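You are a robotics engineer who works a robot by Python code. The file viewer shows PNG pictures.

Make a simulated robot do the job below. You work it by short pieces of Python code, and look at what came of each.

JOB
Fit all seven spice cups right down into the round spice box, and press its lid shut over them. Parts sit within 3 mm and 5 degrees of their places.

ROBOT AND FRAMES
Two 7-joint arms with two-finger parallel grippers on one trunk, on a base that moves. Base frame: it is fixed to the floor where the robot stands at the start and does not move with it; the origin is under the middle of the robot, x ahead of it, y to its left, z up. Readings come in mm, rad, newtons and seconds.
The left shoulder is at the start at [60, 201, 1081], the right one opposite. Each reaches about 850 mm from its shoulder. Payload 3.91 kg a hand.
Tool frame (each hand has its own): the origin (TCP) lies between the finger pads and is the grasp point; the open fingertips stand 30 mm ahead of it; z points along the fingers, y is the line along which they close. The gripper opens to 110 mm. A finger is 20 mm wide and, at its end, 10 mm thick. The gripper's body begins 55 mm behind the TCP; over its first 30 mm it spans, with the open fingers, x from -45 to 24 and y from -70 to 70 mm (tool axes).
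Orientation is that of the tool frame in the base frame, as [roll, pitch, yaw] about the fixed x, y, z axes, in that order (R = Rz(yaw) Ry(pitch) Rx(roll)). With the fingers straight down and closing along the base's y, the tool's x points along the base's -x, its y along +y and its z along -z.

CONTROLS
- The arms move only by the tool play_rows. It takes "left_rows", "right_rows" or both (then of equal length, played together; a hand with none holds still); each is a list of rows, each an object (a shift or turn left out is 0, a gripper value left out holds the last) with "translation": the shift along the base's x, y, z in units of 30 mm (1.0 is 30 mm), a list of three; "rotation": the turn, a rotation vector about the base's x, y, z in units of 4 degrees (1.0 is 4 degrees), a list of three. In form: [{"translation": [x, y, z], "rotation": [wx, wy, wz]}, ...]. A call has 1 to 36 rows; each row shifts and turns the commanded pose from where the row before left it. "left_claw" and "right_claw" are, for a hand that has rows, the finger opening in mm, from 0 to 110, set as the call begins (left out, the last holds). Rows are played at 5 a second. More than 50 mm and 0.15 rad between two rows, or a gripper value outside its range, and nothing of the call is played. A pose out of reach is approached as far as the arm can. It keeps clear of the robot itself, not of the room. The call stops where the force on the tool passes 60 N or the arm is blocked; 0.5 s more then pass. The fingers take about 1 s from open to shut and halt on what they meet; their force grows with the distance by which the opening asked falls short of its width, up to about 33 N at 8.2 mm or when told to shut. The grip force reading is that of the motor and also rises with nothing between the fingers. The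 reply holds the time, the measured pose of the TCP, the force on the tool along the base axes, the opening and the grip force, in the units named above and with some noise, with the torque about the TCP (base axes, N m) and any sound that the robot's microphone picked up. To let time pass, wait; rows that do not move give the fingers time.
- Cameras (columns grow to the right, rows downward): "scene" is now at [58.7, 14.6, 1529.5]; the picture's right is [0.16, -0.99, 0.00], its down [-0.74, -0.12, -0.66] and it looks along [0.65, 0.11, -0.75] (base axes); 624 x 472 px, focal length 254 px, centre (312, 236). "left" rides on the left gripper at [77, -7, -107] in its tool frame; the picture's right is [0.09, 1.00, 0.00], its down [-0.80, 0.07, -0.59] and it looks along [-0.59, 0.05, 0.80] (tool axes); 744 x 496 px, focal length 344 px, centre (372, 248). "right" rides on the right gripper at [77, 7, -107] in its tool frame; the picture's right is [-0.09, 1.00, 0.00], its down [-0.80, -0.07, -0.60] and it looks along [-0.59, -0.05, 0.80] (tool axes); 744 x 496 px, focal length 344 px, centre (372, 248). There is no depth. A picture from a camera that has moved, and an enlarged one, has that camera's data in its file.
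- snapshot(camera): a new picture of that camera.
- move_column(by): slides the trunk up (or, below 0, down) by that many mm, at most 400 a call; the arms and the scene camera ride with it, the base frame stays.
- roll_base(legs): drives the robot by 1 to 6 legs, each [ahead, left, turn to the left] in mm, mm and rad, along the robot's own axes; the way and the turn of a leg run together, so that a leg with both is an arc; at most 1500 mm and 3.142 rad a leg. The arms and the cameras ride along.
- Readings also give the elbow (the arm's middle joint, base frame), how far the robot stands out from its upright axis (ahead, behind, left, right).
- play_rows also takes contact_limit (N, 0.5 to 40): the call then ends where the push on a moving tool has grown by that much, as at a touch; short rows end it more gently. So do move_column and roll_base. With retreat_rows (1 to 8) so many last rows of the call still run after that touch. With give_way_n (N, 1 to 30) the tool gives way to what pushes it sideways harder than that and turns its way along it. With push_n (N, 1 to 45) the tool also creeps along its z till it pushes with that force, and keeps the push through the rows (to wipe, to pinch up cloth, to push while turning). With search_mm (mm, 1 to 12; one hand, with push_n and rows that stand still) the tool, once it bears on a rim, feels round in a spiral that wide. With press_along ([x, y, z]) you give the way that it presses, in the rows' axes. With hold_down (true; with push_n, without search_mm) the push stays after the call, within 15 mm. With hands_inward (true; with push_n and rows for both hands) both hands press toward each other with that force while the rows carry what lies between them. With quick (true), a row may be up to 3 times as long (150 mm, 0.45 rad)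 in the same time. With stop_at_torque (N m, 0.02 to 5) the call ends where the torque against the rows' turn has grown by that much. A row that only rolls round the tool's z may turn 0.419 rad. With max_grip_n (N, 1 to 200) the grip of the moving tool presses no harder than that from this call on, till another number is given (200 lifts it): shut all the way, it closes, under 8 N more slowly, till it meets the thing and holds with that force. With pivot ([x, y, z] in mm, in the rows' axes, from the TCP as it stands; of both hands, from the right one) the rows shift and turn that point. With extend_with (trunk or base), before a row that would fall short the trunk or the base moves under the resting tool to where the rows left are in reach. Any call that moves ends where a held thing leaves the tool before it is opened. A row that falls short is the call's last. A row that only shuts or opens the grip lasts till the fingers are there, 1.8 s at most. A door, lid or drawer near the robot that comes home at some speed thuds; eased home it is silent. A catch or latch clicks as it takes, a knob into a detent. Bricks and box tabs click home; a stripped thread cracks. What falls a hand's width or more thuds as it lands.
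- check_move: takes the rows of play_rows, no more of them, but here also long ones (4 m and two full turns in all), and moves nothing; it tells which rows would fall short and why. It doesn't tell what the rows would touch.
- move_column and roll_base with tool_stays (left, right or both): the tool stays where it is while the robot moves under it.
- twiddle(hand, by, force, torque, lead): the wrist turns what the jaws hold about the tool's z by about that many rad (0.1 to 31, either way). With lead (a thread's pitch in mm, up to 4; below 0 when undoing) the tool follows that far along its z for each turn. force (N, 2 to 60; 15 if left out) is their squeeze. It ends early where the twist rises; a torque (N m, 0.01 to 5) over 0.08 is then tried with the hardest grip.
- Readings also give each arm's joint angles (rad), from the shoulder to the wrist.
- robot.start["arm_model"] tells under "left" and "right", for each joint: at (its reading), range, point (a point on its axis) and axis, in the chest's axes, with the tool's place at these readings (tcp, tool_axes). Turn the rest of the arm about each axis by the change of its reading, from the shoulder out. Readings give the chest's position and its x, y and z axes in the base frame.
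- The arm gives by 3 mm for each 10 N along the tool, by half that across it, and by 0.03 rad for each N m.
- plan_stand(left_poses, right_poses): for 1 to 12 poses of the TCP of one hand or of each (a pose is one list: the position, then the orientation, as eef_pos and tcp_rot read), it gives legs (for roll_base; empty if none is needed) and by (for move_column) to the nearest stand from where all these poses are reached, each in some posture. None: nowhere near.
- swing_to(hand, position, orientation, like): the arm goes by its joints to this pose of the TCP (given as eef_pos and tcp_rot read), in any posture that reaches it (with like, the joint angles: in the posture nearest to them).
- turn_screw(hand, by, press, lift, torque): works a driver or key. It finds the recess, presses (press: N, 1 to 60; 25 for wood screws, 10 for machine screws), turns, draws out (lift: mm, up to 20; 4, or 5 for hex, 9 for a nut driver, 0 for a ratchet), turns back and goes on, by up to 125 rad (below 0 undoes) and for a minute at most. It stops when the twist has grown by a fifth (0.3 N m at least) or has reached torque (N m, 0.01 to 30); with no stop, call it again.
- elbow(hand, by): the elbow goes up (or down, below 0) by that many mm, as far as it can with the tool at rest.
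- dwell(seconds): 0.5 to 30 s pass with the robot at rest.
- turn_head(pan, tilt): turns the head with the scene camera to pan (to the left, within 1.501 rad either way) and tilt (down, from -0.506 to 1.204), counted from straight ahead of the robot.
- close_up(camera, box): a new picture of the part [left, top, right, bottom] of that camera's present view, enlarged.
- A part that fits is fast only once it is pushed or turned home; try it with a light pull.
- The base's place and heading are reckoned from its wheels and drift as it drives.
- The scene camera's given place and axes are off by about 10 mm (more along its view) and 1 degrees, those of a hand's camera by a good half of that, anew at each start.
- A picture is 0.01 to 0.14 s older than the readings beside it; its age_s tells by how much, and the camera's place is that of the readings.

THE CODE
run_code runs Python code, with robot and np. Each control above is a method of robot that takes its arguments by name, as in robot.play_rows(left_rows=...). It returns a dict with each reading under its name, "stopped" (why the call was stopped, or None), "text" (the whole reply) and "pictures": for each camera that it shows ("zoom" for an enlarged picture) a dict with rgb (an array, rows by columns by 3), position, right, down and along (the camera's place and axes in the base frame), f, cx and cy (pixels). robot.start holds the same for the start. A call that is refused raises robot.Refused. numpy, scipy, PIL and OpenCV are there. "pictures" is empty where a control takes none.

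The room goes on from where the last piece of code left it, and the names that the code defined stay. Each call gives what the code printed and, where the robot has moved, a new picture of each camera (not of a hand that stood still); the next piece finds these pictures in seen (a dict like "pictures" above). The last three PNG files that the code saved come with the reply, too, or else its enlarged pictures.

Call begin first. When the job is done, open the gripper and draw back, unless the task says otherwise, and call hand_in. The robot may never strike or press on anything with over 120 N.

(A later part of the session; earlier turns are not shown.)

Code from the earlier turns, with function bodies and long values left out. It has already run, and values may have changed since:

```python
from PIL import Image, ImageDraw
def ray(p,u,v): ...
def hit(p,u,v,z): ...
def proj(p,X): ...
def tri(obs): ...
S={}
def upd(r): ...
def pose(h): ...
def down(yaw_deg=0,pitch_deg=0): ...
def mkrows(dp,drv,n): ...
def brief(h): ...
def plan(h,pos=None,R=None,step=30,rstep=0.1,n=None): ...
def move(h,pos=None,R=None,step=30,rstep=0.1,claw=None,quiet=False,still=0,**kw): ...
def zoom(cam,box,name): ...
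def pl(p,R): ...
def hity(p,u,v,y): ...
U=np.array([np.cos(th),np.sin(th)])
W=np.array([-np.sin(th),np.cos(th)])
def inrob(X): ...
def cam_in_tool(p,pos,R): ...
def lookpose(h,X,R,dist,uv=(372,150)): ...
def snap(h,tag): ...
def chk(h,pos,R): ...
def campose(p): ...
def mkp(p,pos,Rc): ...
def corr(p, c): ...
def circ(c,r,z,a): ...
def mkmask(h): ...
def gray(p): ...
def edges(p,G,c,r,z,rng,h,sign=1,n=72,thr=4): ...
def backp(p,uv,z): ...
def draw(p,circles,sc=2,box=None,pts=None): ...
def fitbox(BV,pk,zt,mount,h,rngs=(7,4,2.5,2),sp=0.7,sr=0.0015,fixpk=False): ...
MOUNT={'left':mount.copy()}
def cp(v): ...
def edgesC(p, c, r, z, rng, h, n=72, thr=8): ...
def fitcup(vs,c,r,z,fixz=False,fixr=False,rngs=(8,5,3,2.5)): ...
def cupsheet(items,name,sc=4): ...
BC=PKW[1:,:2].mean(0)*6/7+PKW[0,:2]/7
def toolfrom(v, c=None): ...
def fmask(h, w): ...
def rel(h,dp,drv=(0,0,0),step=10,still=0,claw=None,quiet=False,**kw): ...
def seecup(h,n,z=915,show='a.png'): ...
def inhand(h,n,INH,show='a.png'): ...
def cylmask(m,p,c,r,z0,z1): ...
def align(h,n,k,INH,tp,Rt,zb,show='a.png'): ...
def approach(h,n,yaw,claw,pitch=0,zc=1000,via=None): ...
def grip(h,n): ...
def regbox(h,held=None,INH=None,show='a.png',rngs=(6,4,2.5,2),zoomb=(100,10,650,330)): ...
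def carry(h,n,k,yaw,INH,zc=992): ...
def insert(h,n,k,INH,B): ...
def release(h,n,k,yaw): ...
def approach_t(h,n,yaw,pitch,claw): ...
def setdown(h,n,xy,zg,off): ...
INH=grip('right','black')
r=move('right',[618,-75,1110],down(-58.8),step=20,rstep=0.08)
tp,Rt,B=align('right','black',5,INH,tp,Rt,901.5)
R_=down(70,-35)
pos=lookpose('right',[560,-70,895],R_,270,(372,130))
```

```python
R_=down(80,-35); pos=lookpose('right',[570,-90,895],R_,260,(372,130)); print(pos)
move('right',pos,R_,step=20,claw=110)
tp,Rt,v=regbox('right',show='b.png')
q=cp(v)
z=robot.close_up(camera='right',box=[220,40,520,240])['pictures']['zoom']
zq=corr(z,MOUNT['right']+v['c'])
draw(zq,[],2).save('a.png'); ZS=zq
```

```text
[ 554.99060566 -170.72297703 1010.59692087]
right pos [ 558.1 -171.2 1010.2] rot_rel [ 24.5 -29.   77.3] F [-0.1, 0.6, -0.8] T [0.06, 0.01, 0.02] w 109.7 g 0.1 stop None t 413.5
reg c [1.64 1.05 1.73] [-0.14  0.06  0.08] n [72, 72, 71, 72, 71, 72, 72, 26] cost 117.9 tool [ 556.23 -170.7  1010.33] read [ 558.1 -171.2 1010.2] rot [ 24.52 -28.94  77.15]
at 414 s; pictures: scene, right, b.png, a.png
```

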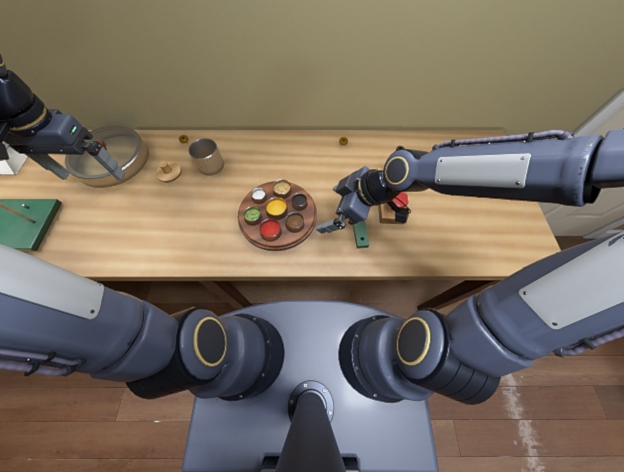

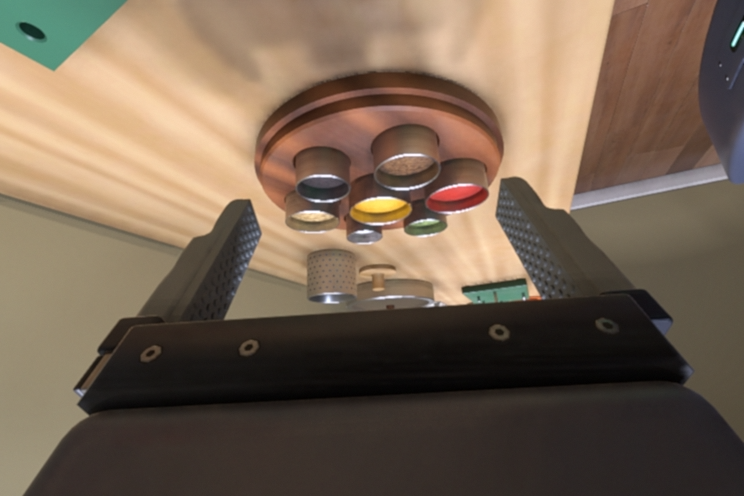

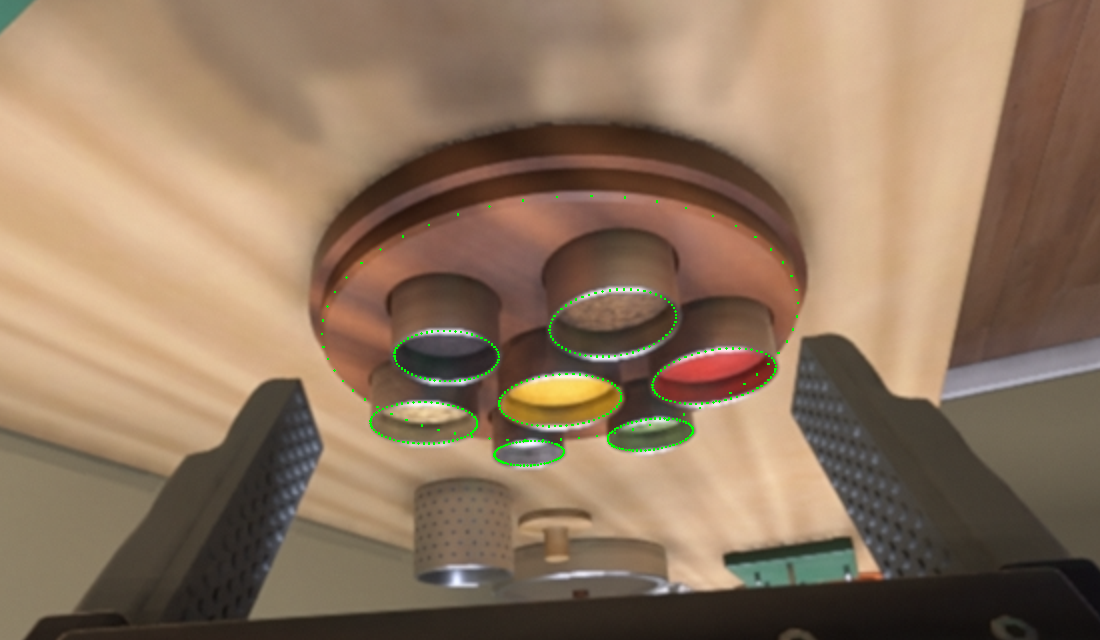

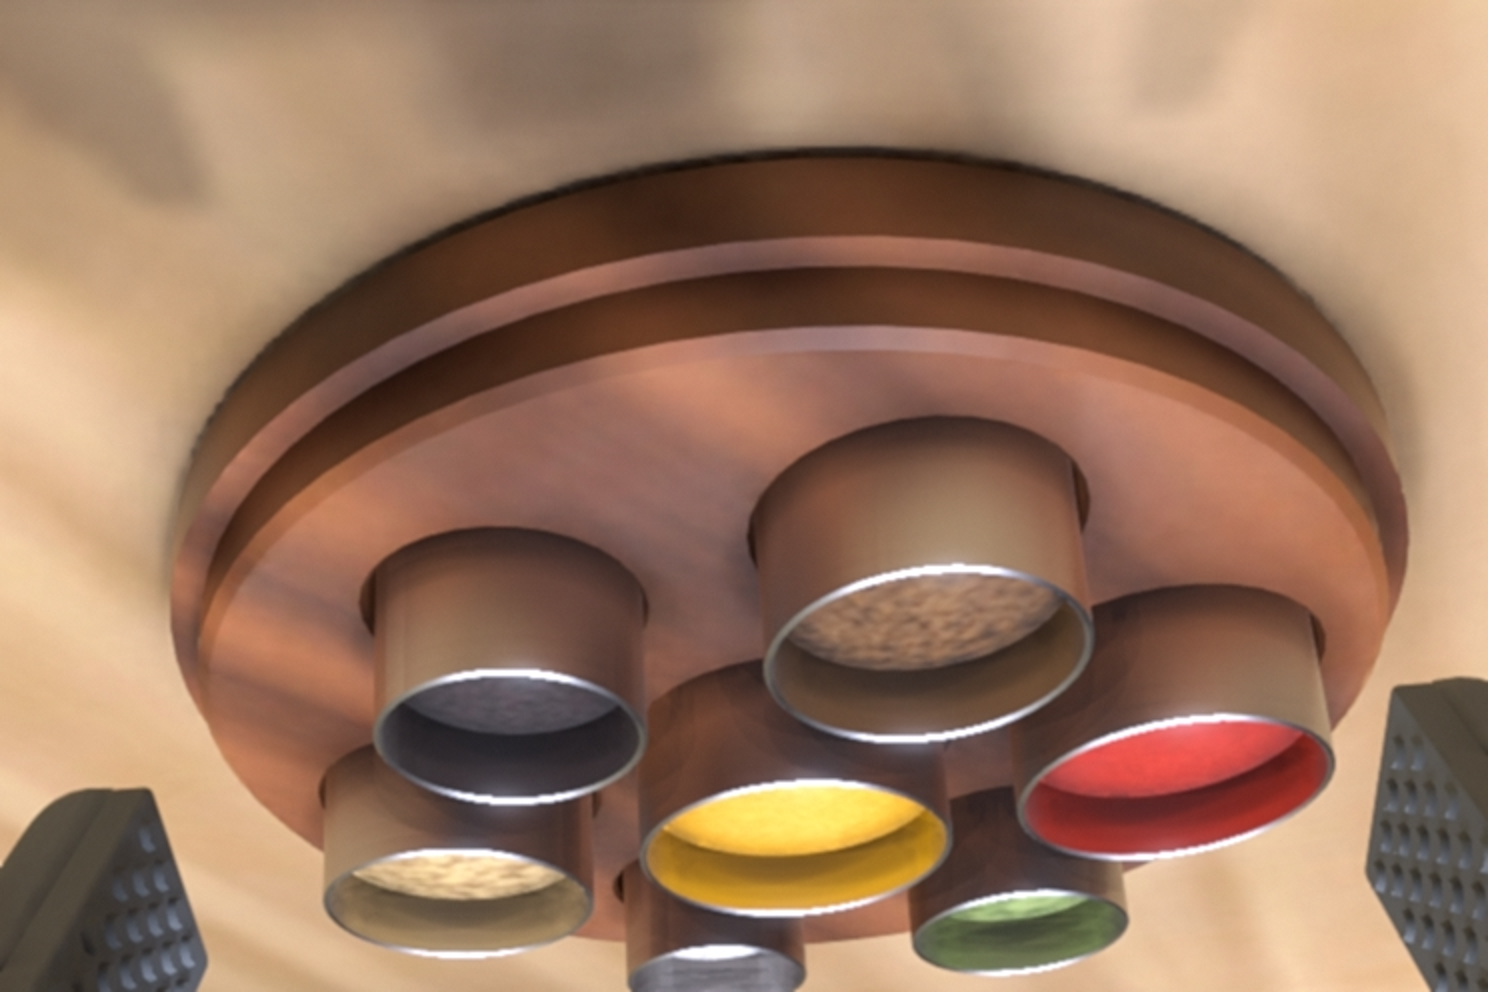

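```python
for nm,(u,v_) in dict(bottom=(860,156),sh_out=(862,236),sh_in=(864,268),ch_low=(866,326),ch_top=(868,351)).items():
    print(nm,[(z,round(np.linalg.norm(hit(ZS,u/2,v_/2,z)[:2]-BC),1)) for z in(873,885,887,889,897,899)])
move('right',[540,-230,1120],down(40),step=30,rstep=0.13,quiet=True)
move('right',[540,-450,1190],down(10),step=40,rstep=0.13)
move('left',[470,80,1200],down(10),step=40)
r=upd(robot.roll_base(legs=[[-55,0,0]])); print(S['robot x, y, heading'],r['stopped'])
r=upd(robot.roll_base(legs=[[0,330,0]],contact_limit=10)); print(S['robot x, y, heading'],r['stopped'])
print(np.array(S['robot x, y, heading'][:2])@U,np.array(S['robot x, y, heading'][:2])@W)
```

```text
bottom [(873, np.float64(111.4)), (885, np.float64(123.0)), (887, np.float64(124.9)), (889, np.float64(126.9)), (897, np.float64(134.6)), (899, np.float64(136.6))]
sh_out [(873, np.float64(97.4)), (885, np.float64(109.9)), (887, np.float64(112.0)), (889, np.float64(114.1)), (897, np.float64(122.4)), (899, np.float64(124.5))]
sh_in [(873, np.float64(91.4)), (885, np.float64(104.2)), (887, np.float64(106.4)), (889, np.float64(108.5)), (897, np.float64(117.1)), (899, np.float64(119.3))]
ch_low [(873, np.float64(79.7)), (885, np.float64(93.3)), (887, np.float64(95.5)), (889, np.float64(97.8)), (897, np.float64(106.9)), (899, np.float64(109.2))]
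ch_top [(873, np.float64(74.4)), (885, np.float64(88.2)), (887, np.float64(90.6)), (889, np.float64(92.9)), (897, np.float64(102.2)), (899, np.float64(104.5))]
right pos [ 539.4 -448.7 1186.2] rot_rel [-0.2  0.3 10.1] F [0.2, -0.4, 0.0] T [-0.02, 0.01, 0.0] w 109.7 g 0.0 stop None t 418.4
left pos [ 470.5   81.8 1197.5] rot_rel [ 0.1  0.  10.1] F [-0.3, -0.4, 0.2] T [-0.02, 0.0, 0.0] w 104.9 g 0.1 stop None t 420.3
[123.8, -194.8, 0.178] None
[60.4, 135.6, 0.181] None
83.45521032630845 122.76297434239535
at 429 s; pictures: scene, right, left
```

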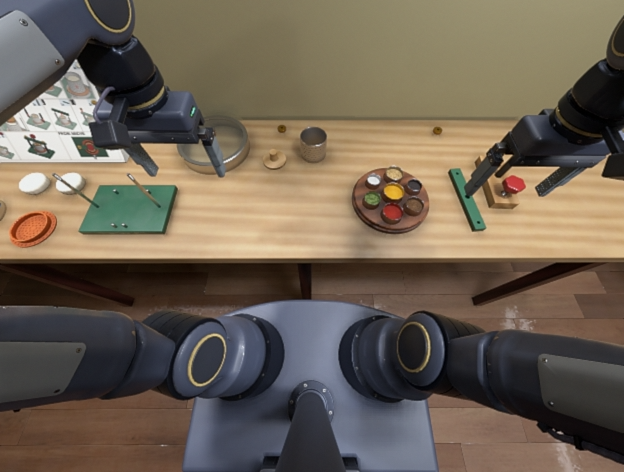

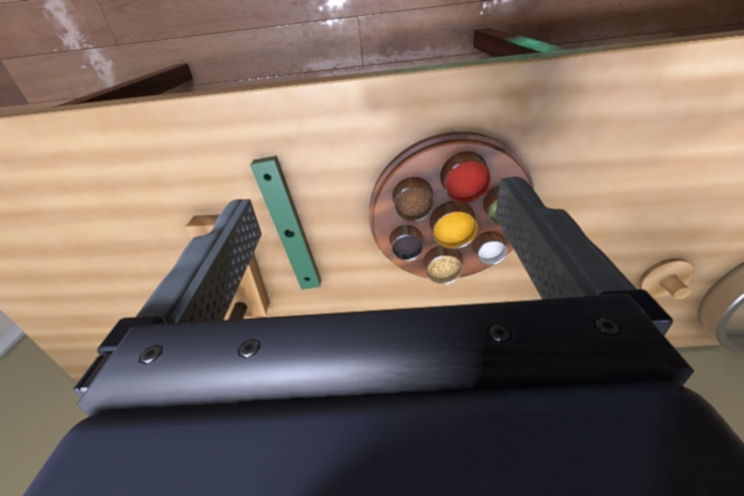

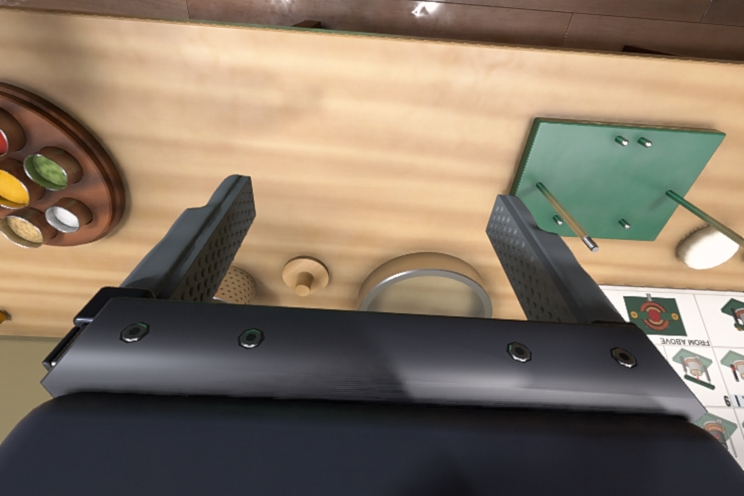

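```python
LIDV=[]
move('left',[560,480,1150],down(10),step=40,claw=110,quiet=True)
for yaw,pt,d in ((10,-10,290),(70,-5,290),(120,0,290),(10,-30,270),(-40,-5,290)):
    R_=down(yaw,pt); pos=lookpose('left',[675,555,920],R_,d,(372,170))
    t=chk('left',pos,R_); print(np.round(pos),t[:200])
```

```text
[ 611.  540. 1070.] every row is in reach
[ 660.  505. 1075.] every row is in reach
[ 697.  523. 1079.] left hand would fall short: row 7 (row 7: joint 4 at its end (1 is at the shoulder); short by 24.0 mm and 0.279 rad; no clear posture reaches the last pose from here; it does with the base 100.0 mm ah
[ 580.  536. 1027.] every row is in reach
[ 633.  586. 1075.] every row is in reach
at 431 s; pictures: scene, left
```

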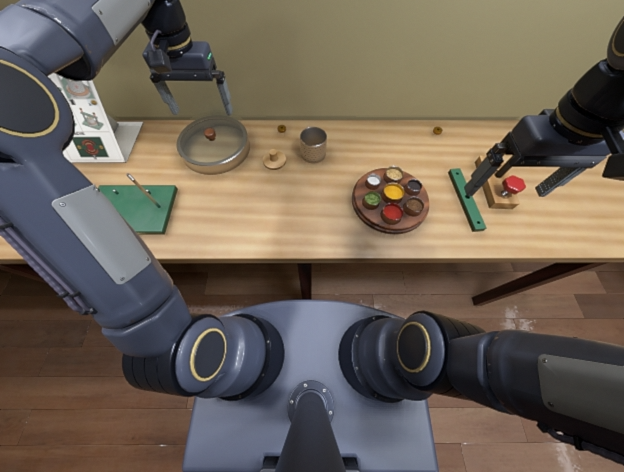

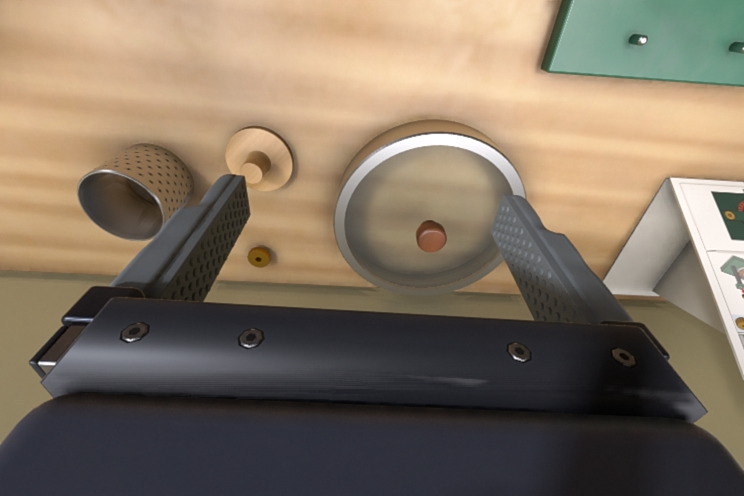

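```python
LIDV.append(snap('left','lid'))
for yaw,pt,d in ((10,-10,290),(70,-5,290),(60,-30,260),(-30,-5,290)):
    R_=down(yaw,pt); pos=lookpose('left',[675,555,920],R_,d,(372,170))
    if not chk('left',pos,R_).startswith('every'): continue
    move('left',pos,R_,rstep=0.13); LIDV.append(snap('left','lid'))
ims=[v['p']['rgb'][:330] for v in LIDV[1:]]
while len(ims)%2: ims.append(ims[0]*0)
Image.fromarray(np.vstack([np.hstack(ims[i:i+2]) for i in range(0,len(ims),2)])).save('a.png')
```

```text
left pos [ 609.9  540.  1071. ] rot_rel [ 0.8 -9.8  9.9] F [0.0, -0.4, 0.0] T [0.02, -0.02, 0.03] w 110.1 g 0.0 stop None t 432.8
left pos [ 662.2  506.5 1076.2] rot_rel [ 3.  -4.7 69.8] F [-0.1, -0.3, 0.7] T [-0.01, -0.02, -0.01] w 110.1 g 0.0 stop None t 435.7
left pos [ 633.5  476.  1019.8] rot_rel [ 16.  -27.2  59. ] F [-0.2, -0.4, 0.4] T [-0.02, 0.0, -0.01] w 110.1 g 0.1 stop None t 437.4
left pos [ 626.2  579.5 1074.4] rot_rel [ -1.8  -4.6 -30.5] F [-0.6, 0.0, 0.2] T [-0.02, -0.01, 0.01] w 110.1 g 0.1 stop None t 441.0
at 441 s; pictures: scene, left, a.png
```

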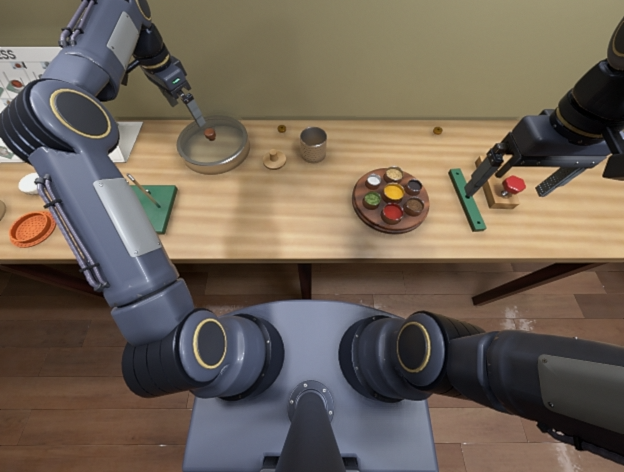

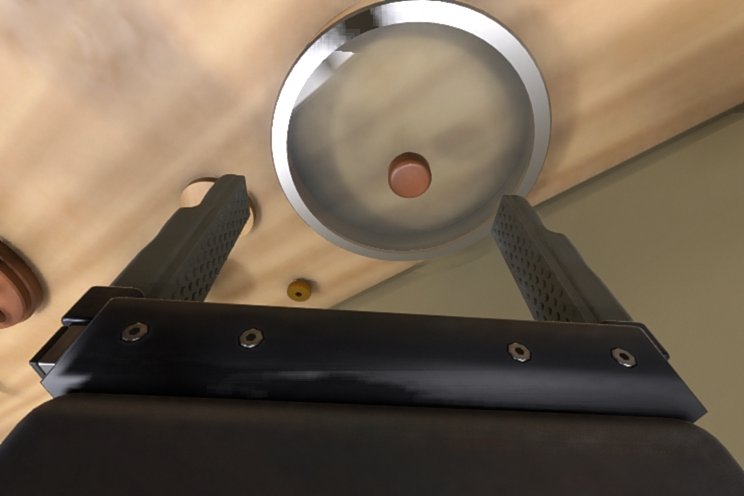

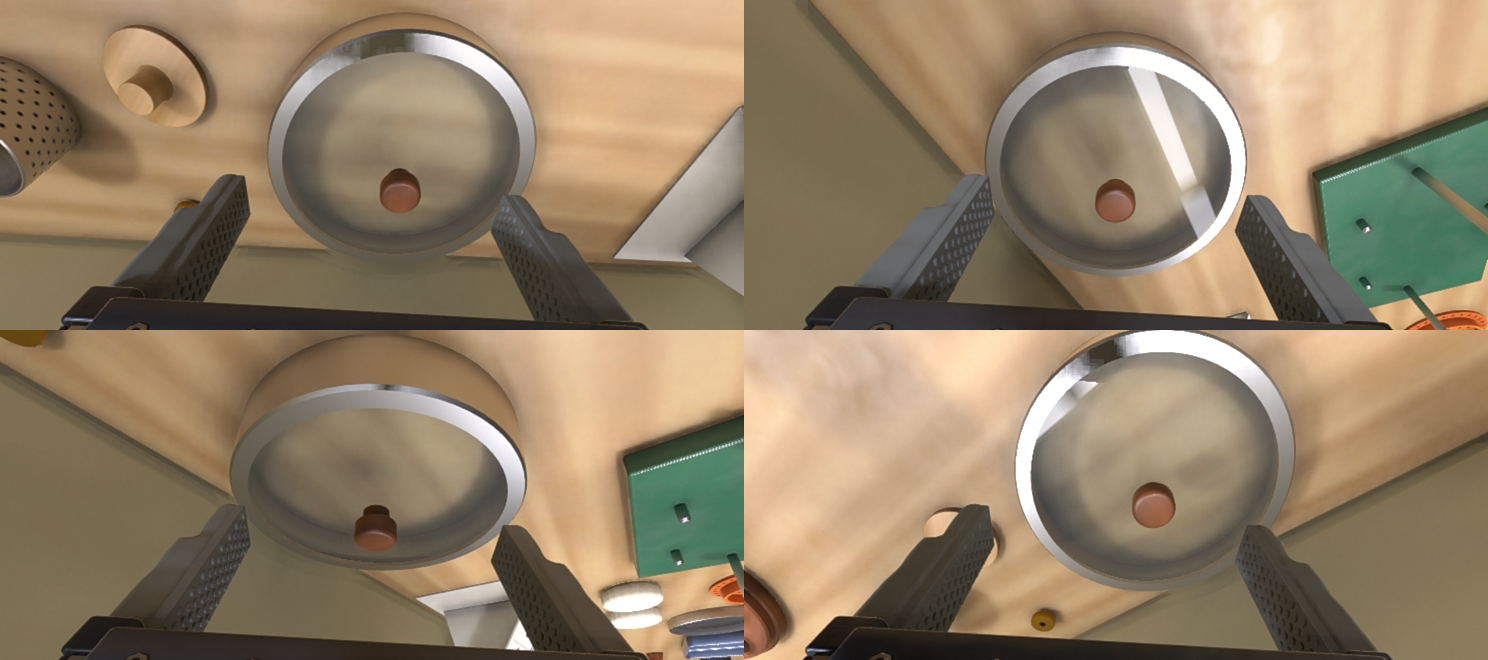

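```python
X,e=tri([(cp(LIDV[1]),400,197),(cp(LIDV[2]),1115-744,206),(cp(LIDV[3]),375,540-330),(cp(LIDV[4]),410,180)]); print(X,e)
q=cp(LIDV[1])
for z in(915,919,923): print(z,[round(np.linalg.norm(hit(q,u,v_,z)[:2]-X[:2]),1) for u,v_ in((282,160),(520,150),(404,53),(268,155),(536,150),(405,30))])
xi,off,ne=fitcup(LIDV[1:],X,98,919,rngs=(6,4,3,2.5)); print('inner',xi,np.round(off,1),ne)
q=cp(LIDV[3])
im=draw(q,[(xi[:2],xi[2],xi[3]),(xi[:2],111,xi[3]),(xi[:2],111,873),(xi[:2],15,X[2])],4,[220,0,540,250]); im.save('a.png')
```

```text
[686.26991746 580.33328348 940.50919413] [array([-0.2,  0.3]), array([ 0.2, -0.2]), array([ 0.2, -0.1]), array([0.3, 0. ])]
915 [np.float64(99.6), np.float64(100.5), np.float64(99.6), np.float64(110.9), np.float64(112.9), np.float64(112.8)]
919 [np.float64(98.8), np.float64(99.4), np.float64(100.8), np.float64(110.1), np.float64(111.5), np.float64(113.8)]
923 [np.float64(98.2), np.float64(98.4), np.float64(102.1), np.float64(109.3), np.float64(110.2), np.float64(114.8)]
inner [685.76604887 580.35381351  99.29122634 914.95831412] [[-0.4  0.2 -1.5]
 [ 0.4  0.3  0.6]
 [-0.3 -0.5  0.7]
 [ 0.3 -0.   0.2]] [68, 72, 54, 68]
at 441 s; pictures: a.png
```

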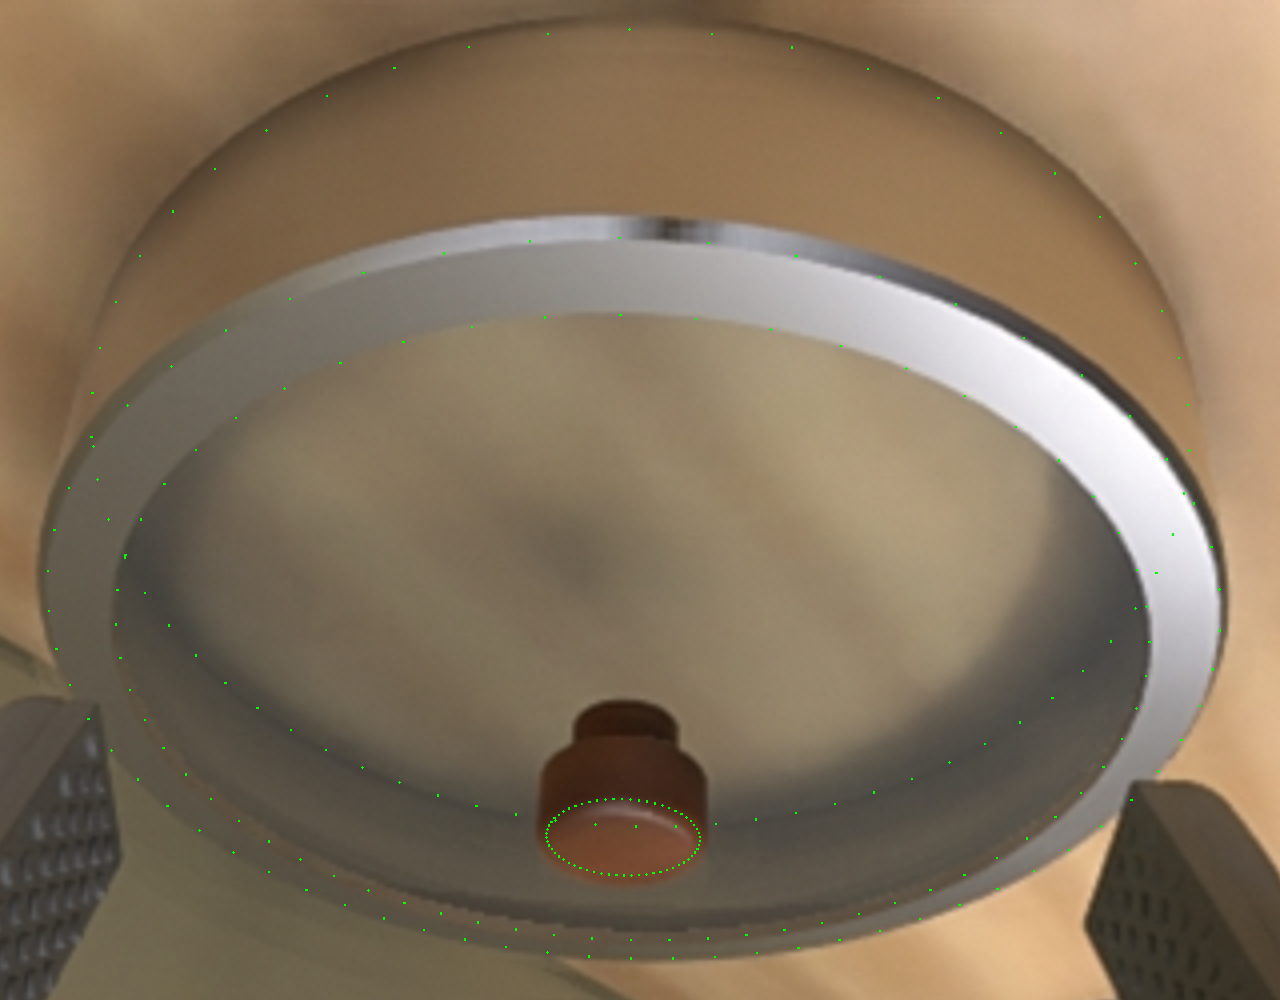

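```python
LID=np.array([686.0,580.3])
move('left',[640,560,1060],down(10),rstep=0.13,quiet=True)
for z in(950,1010): print(chk('left',[*LID,z],down(10))[:400])
q=corr(seen['right'],MOUNT['right'])
print(S['robot x, y, heading'],S['stands out'])
```

```text
every row is in reach
left hand would fall short: row 1 (row 1: joint 4 at its end (1 is at the shoulder); short by 11.0 mm and 0.0 rad; the last pose is in reach with the trunk moved by 50.0 mm; with extend_with the robot looks for a place from which the rows are in reach)
[60.4, 135.4, 0.181] [691.0, 287.0, 385.0, 392.0]
at 443 s; pictures: scene, left
```

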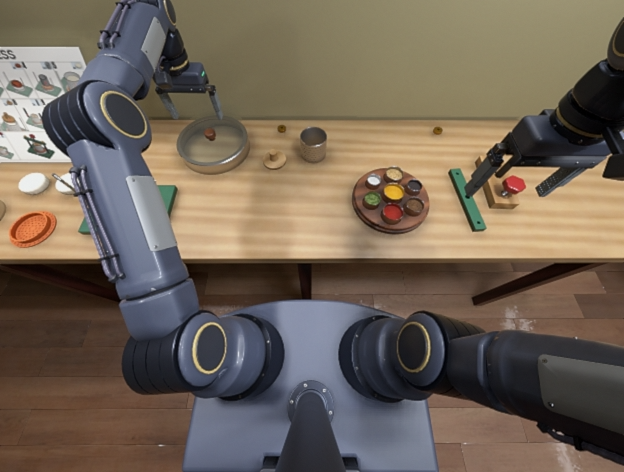

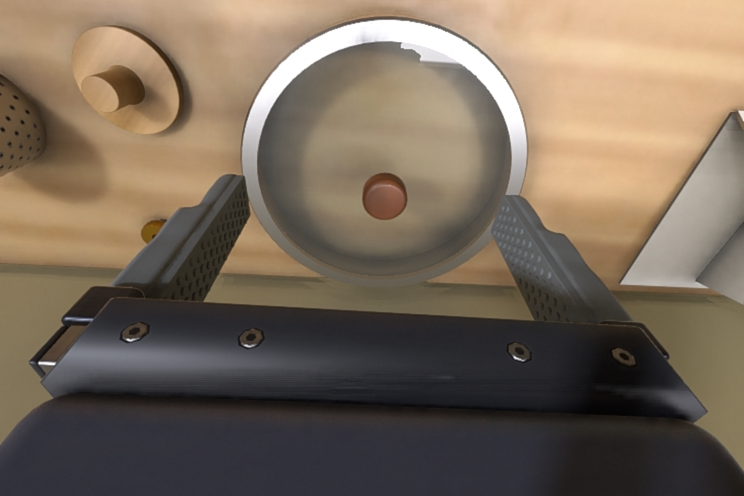

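```python
v=snap('right','leg'); q=cp(v)
print('leg foot',inrob(hit(q,475,30,0)),inrob(hit(q,475,47,0)))
move('left',[620,500,1080],down(10),quiet=True)
r=upd(robot.move_column(by=40)); 
r=upd(robot.roll_base(legs=[[12,60,0]],contact_limit=10)); print(S['robot x, y, heading'],r['stopped'],S['chest position'])
brief('left')
for z in(950,1010): print(chk('left',[*LID,z],down(10))[:400])
```

```text
leg foot [346.   3.] [394.   7.]
[64.9, 194.2, 0.18] None [65.0, 194.5, 1121.3]
left pos [ 618.2  561.2 1120.2] rot_rel [ 0.1  0.2 10.1] F [0.3, 0.1, 0.4] T [-0.03, 0.01, 0.02] w 110.1 g 0.1 stop None t 447.8
every row is in reach
every row is in reach
at 448 s; pictures: scene, right, left
```

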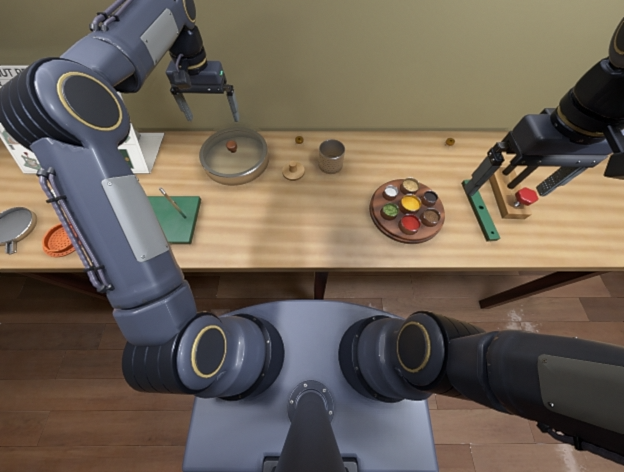

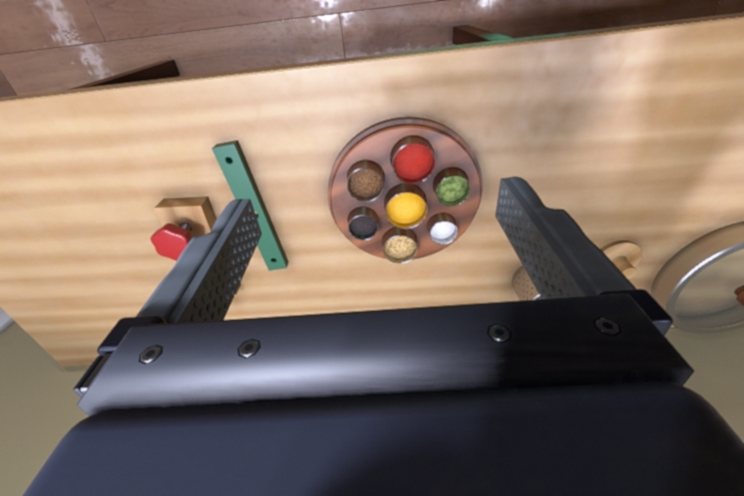

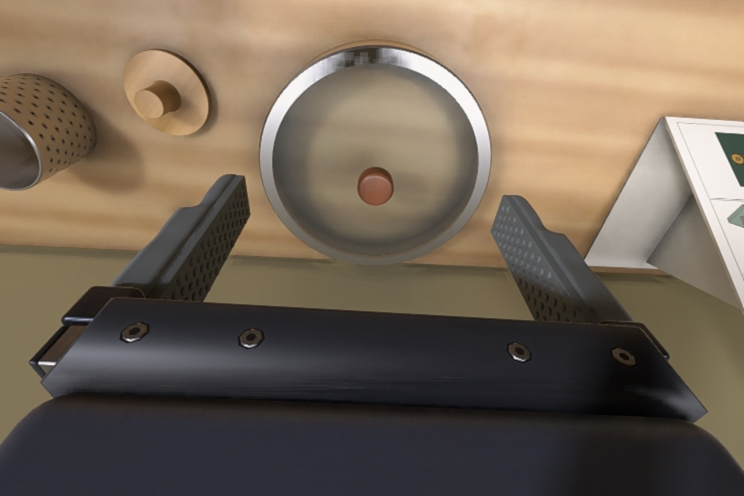

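```python
def seelid(h,c,z=915,show='a.png',rngs=(10,6,3,2.5),fixz=True):
    v=snap(h,'lid'); v['mask']=fmask(h,S[h+'_width'])
    x,off,ne=fitcup([v],c,99.3,z,fixz=fixz,fixr=not fixz,rngs=rngs)
    tp,Rt=toolfrom(v)
    print('lid',np.round(x,2),ne,'tool(cam)',np.round(tp,1),'read',v['pos'],'d',np.round(x[:2]-tp[:2],2))
    if show: draw(cp(v),[(x[:2],x[2],x[3]),(x[:2],15,x[3]+27)],2,[0,0,744,330]).save(show)
    return x,tp,Rt,v
q=corr(seen['left'],MOUNT['left']); X=hit(q,376,190,941); print(X)
move('left',[X[0],X[1],1010],down(10),claw=60,step=20)
x,tp,Rt,v=seelid('left',X,show=None)
rel('left',[x[0]-tp[0],x[1]-tp[1],982-tp[2]],step=10)
x,tp,Rt,v=seelid('left',x)
```

```text
[685.98999348 581.71914713 941.        ]
left pos [ 686.3  581.2 1010.3] rot_rel [ 0.2 -0.2 10.1] F [-0.5, 0.2, -0.4] T [0.0, 0.04, -0.01] w 65.1 g 0.1 stop None t 450.1
lid [682.31 580.94  98.47 915.  ] [40] tool(cam) [ 685.1  581.  1010.4] read [ 686.3  581.2 1010.3] d [-2.82 -0.06]
left pos [684.  579.8 981.3] rot_rel [ 0.2 -0.1 10.1] F [1.0, -0.6, 0.7] T [-0.01, 0.0, 0.0] w 60.0 g 0.0 stop None t 451.5
lid [686.1  580.64  99.54 915.  ] [29] tool(cam) [683.2 580.  981.4] read [684.  579.8 981.3] d [2.92 0.67]
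at 452 s; pictures: scene, left, a.png
```

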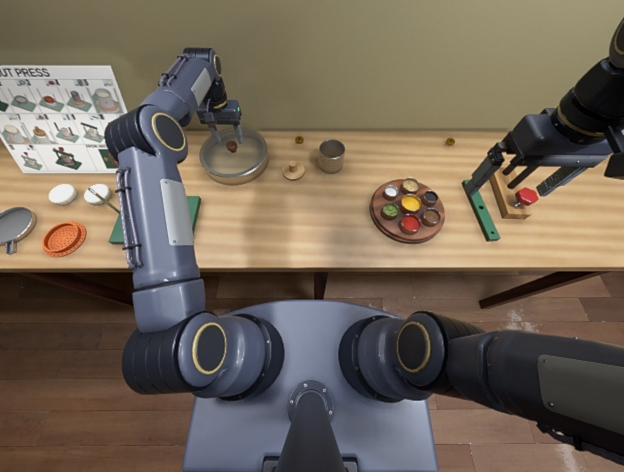

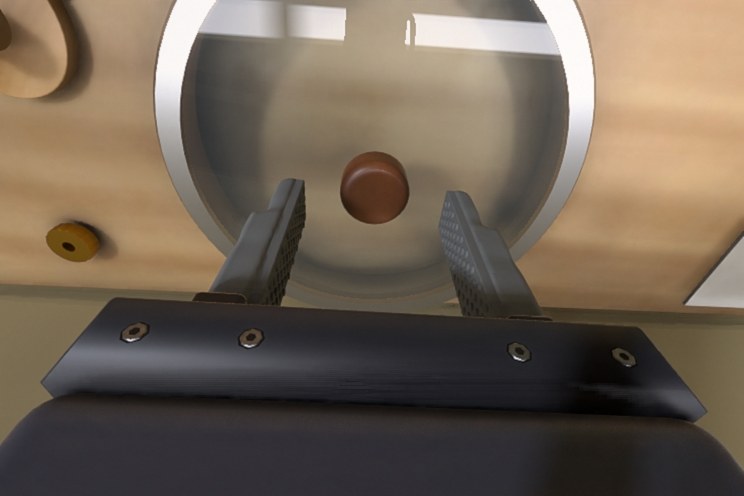

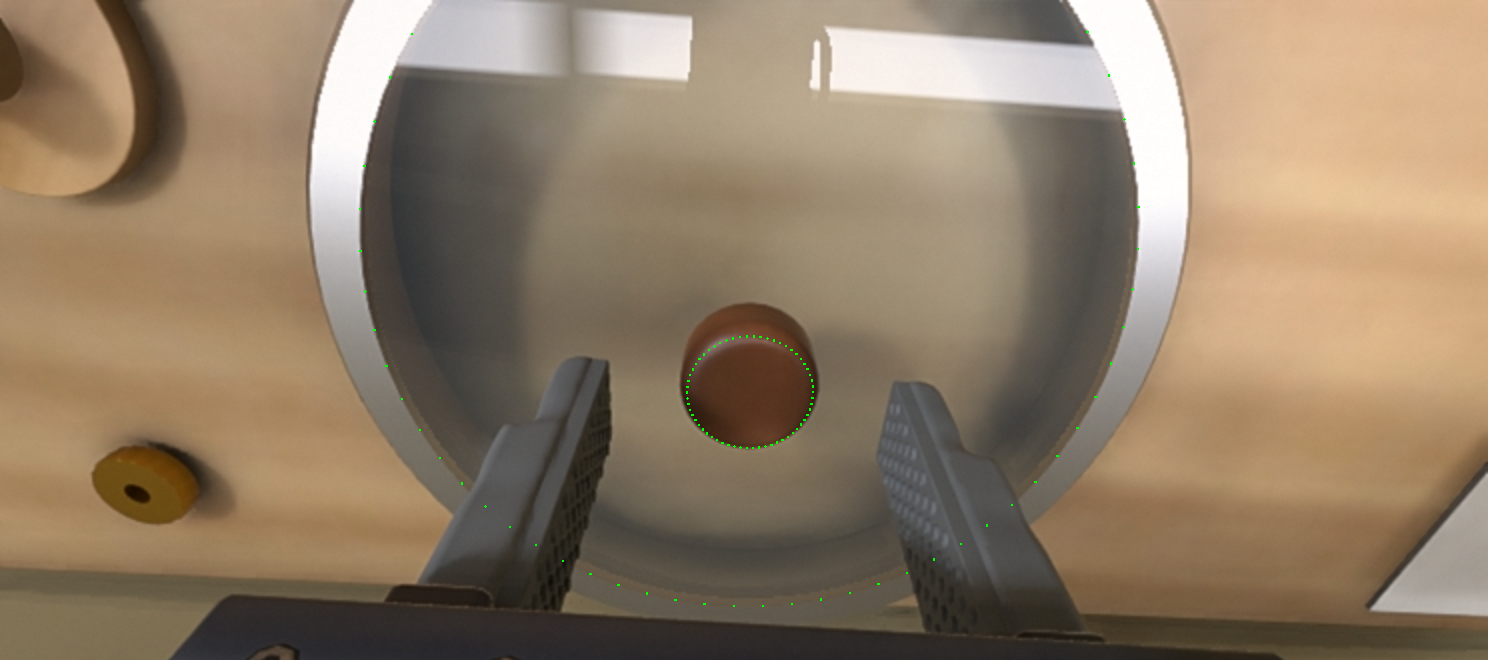

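```python
rel('left',[x[0]-tp[0],x[1]-tp[1],0],quiet=True)
r=rel('left',[0,0,949-981.4],step=6,contact_limit=4); assert not r['stopped']
x,tp,Rt,v=seelid('left',x,rngs=(4,3,2.5))
```

```text
left pos [687.1 583.1 949.4] rot_rel [ 0.2 -0.2 10.1] F [0.1, 0.0, 0.6] T [0.0, -0.01, 0.01] w 60.0 g 0.1 stop None t 454.5
lid [685.98 581.62 100.   915.  ] [29] tool(cam) [686.5 582.9 949.8] read [687.1 583.1 949.4] d [-0.5  -1.29]
at 455 s; pictures: scene, left, a.png
```

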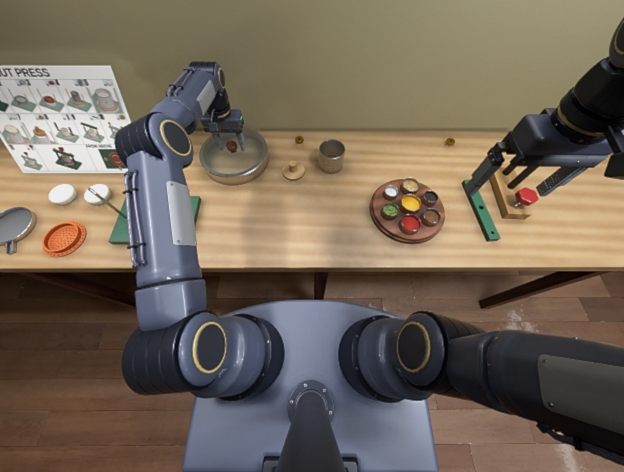

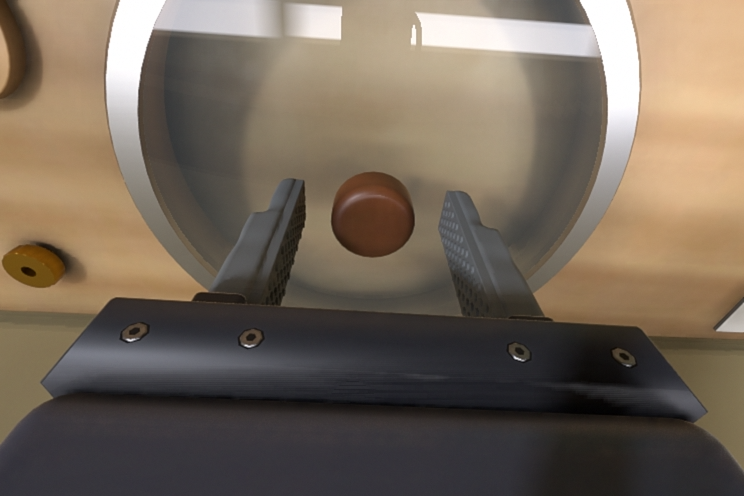

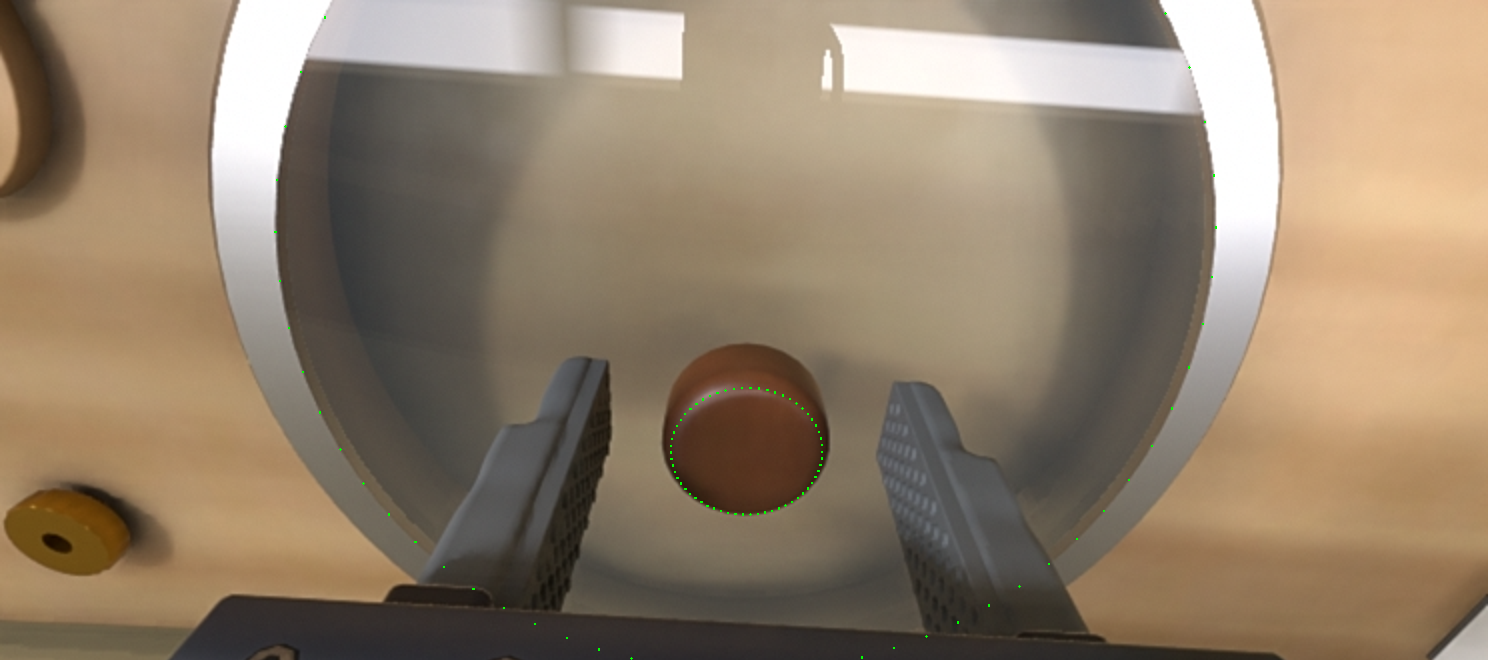

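```python
rel('left',[-0.3,-1.0,0],quiet=True)
rel('left',[0,0,0],claw=0,max_grip_n=200,still=6)
x,tp,Rt,v=seelid('left',x,rngs=(4,3,2.5),show=None)
LIN0=Rt.inv().apply(np.r_[x[:2],915]-tp); print(LIN0); LV0=v
rel('left',[0,0,20],step=4,still=3)
v1=snap('left','lid')
d=np.abs(v1['p']['rgb'].astype(int)-LV0['p']['rgb']).astype(np.uint8)
Image.fromarray(np.vstack([LV0['p']['rgb'][:330],v1['p']['rgb'][:330]])).save('a.png')
tp,Rt=toolfrom(v1); X=tp+Rt.apply(LIN0)
x,tp,Rt,v=seelid('left',X,z=X[2],rngs=(4,3,2.5),show=None); print(Rt.inv().apply(np.r_[x[:2],x[3]]-tp))
```

```text
left pos [686.8 580.8 949.6] rot_rel [ 0.1  0.  10.1] F [0.9, 0.0, -0.7] T [0.13, 0.0, -0.03] w 33.1 g 32.8 stop None t 458.1
lid [684.86 580.69  99.48 915.  ] [33] tool(cam) [685.8 581.  949. ] read [686.8 580.8 949.6] d [-0.98 -0.34]
[ 1.01920661 -0.27177205 34.00417025]
left pos [686.3 580.  971.3] rot_rel [ 0.1  0.  10.1] F [0.0, 0.4, -4.3] T [-0.03, -0.03, 0.04] w 33.1 g 33.3 stop None t 460.3
lid [685.27 580.05  99.47 935.57] [31] tool(cam) [686.3 580.4 969.6] read [686.3 580.  971.3] d [-1.03 -0.39]
[ 1.0648862  -0.29936033 34.00412003]
at 461 s; pictures: scene, left, a.png
```

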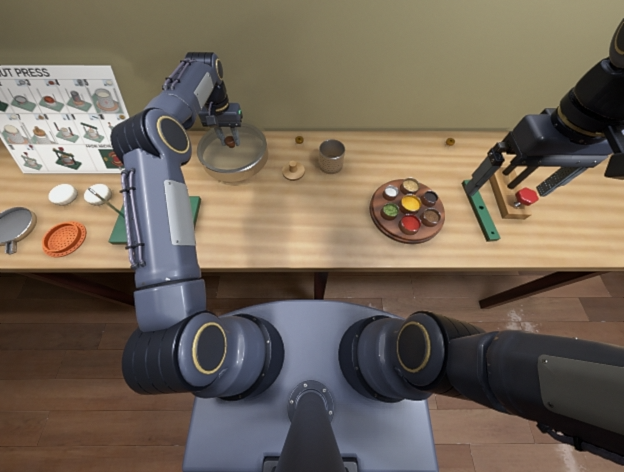

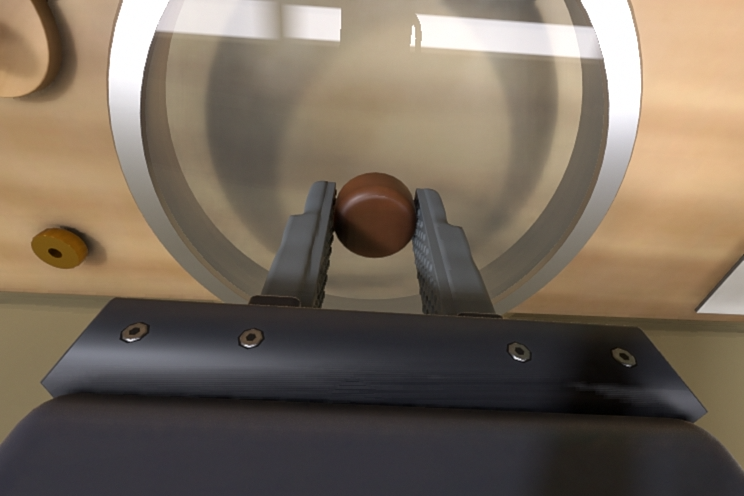

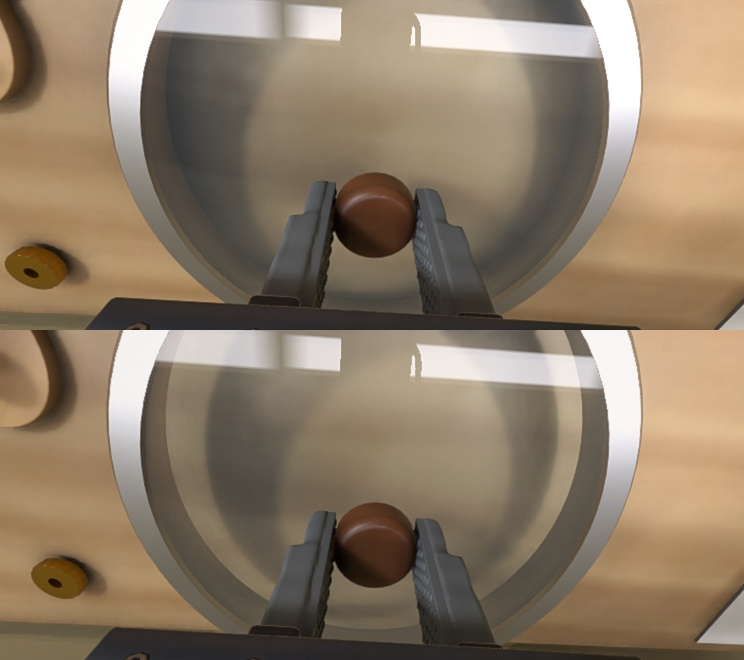

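```python
r=move('left',[660,565,1030],down(10),step=12); assert not r['stopped']
r=move('left',[540,400,1060],down(10),step=15); assert not r['stopped']
r=upd(robot.roll_base(legs=[[-8,-350,0]],contact_limit=10)); print(S['robot x, y, heading'],r['stopped'],S['chest position'])
print(np.array(S['robot x, y, heading'][:2])@U,np.array(S['robot x, y, heading'][:2])@W)
brief('left')
```

```text
left pos [ 658.   566.8 1029.6] rot_rel [ 0.1  0.  10.1] F [0.1, -0.3, -4.1] T [-0.03, 0.0, -0.03] w 33.1 g 32.9 stop None t 463.0
left pos [ 542.6  398.4 1059.4] rot_rel [-0.3 -0.   9.9] F [0.0, -0.1, -3.0] T [0.0, -0.03, -0.06] w 33.1 g 33.2 stop None t 466.4
[123.9, -156.1, 0.179] None [122.1, -155.9, 1122.7]
94.30304851614254 -175.57150976329294
left pos [ 598.    46.8 1058.3] rot_rel [-0.3 -0.   9.9] F [-0.5, 0.2, -4.0] T [0.02, -0.04, -0.02] w 33.1 g 32.9 stop None t 473.8
at 474 s; pictures: scene, right, left
```

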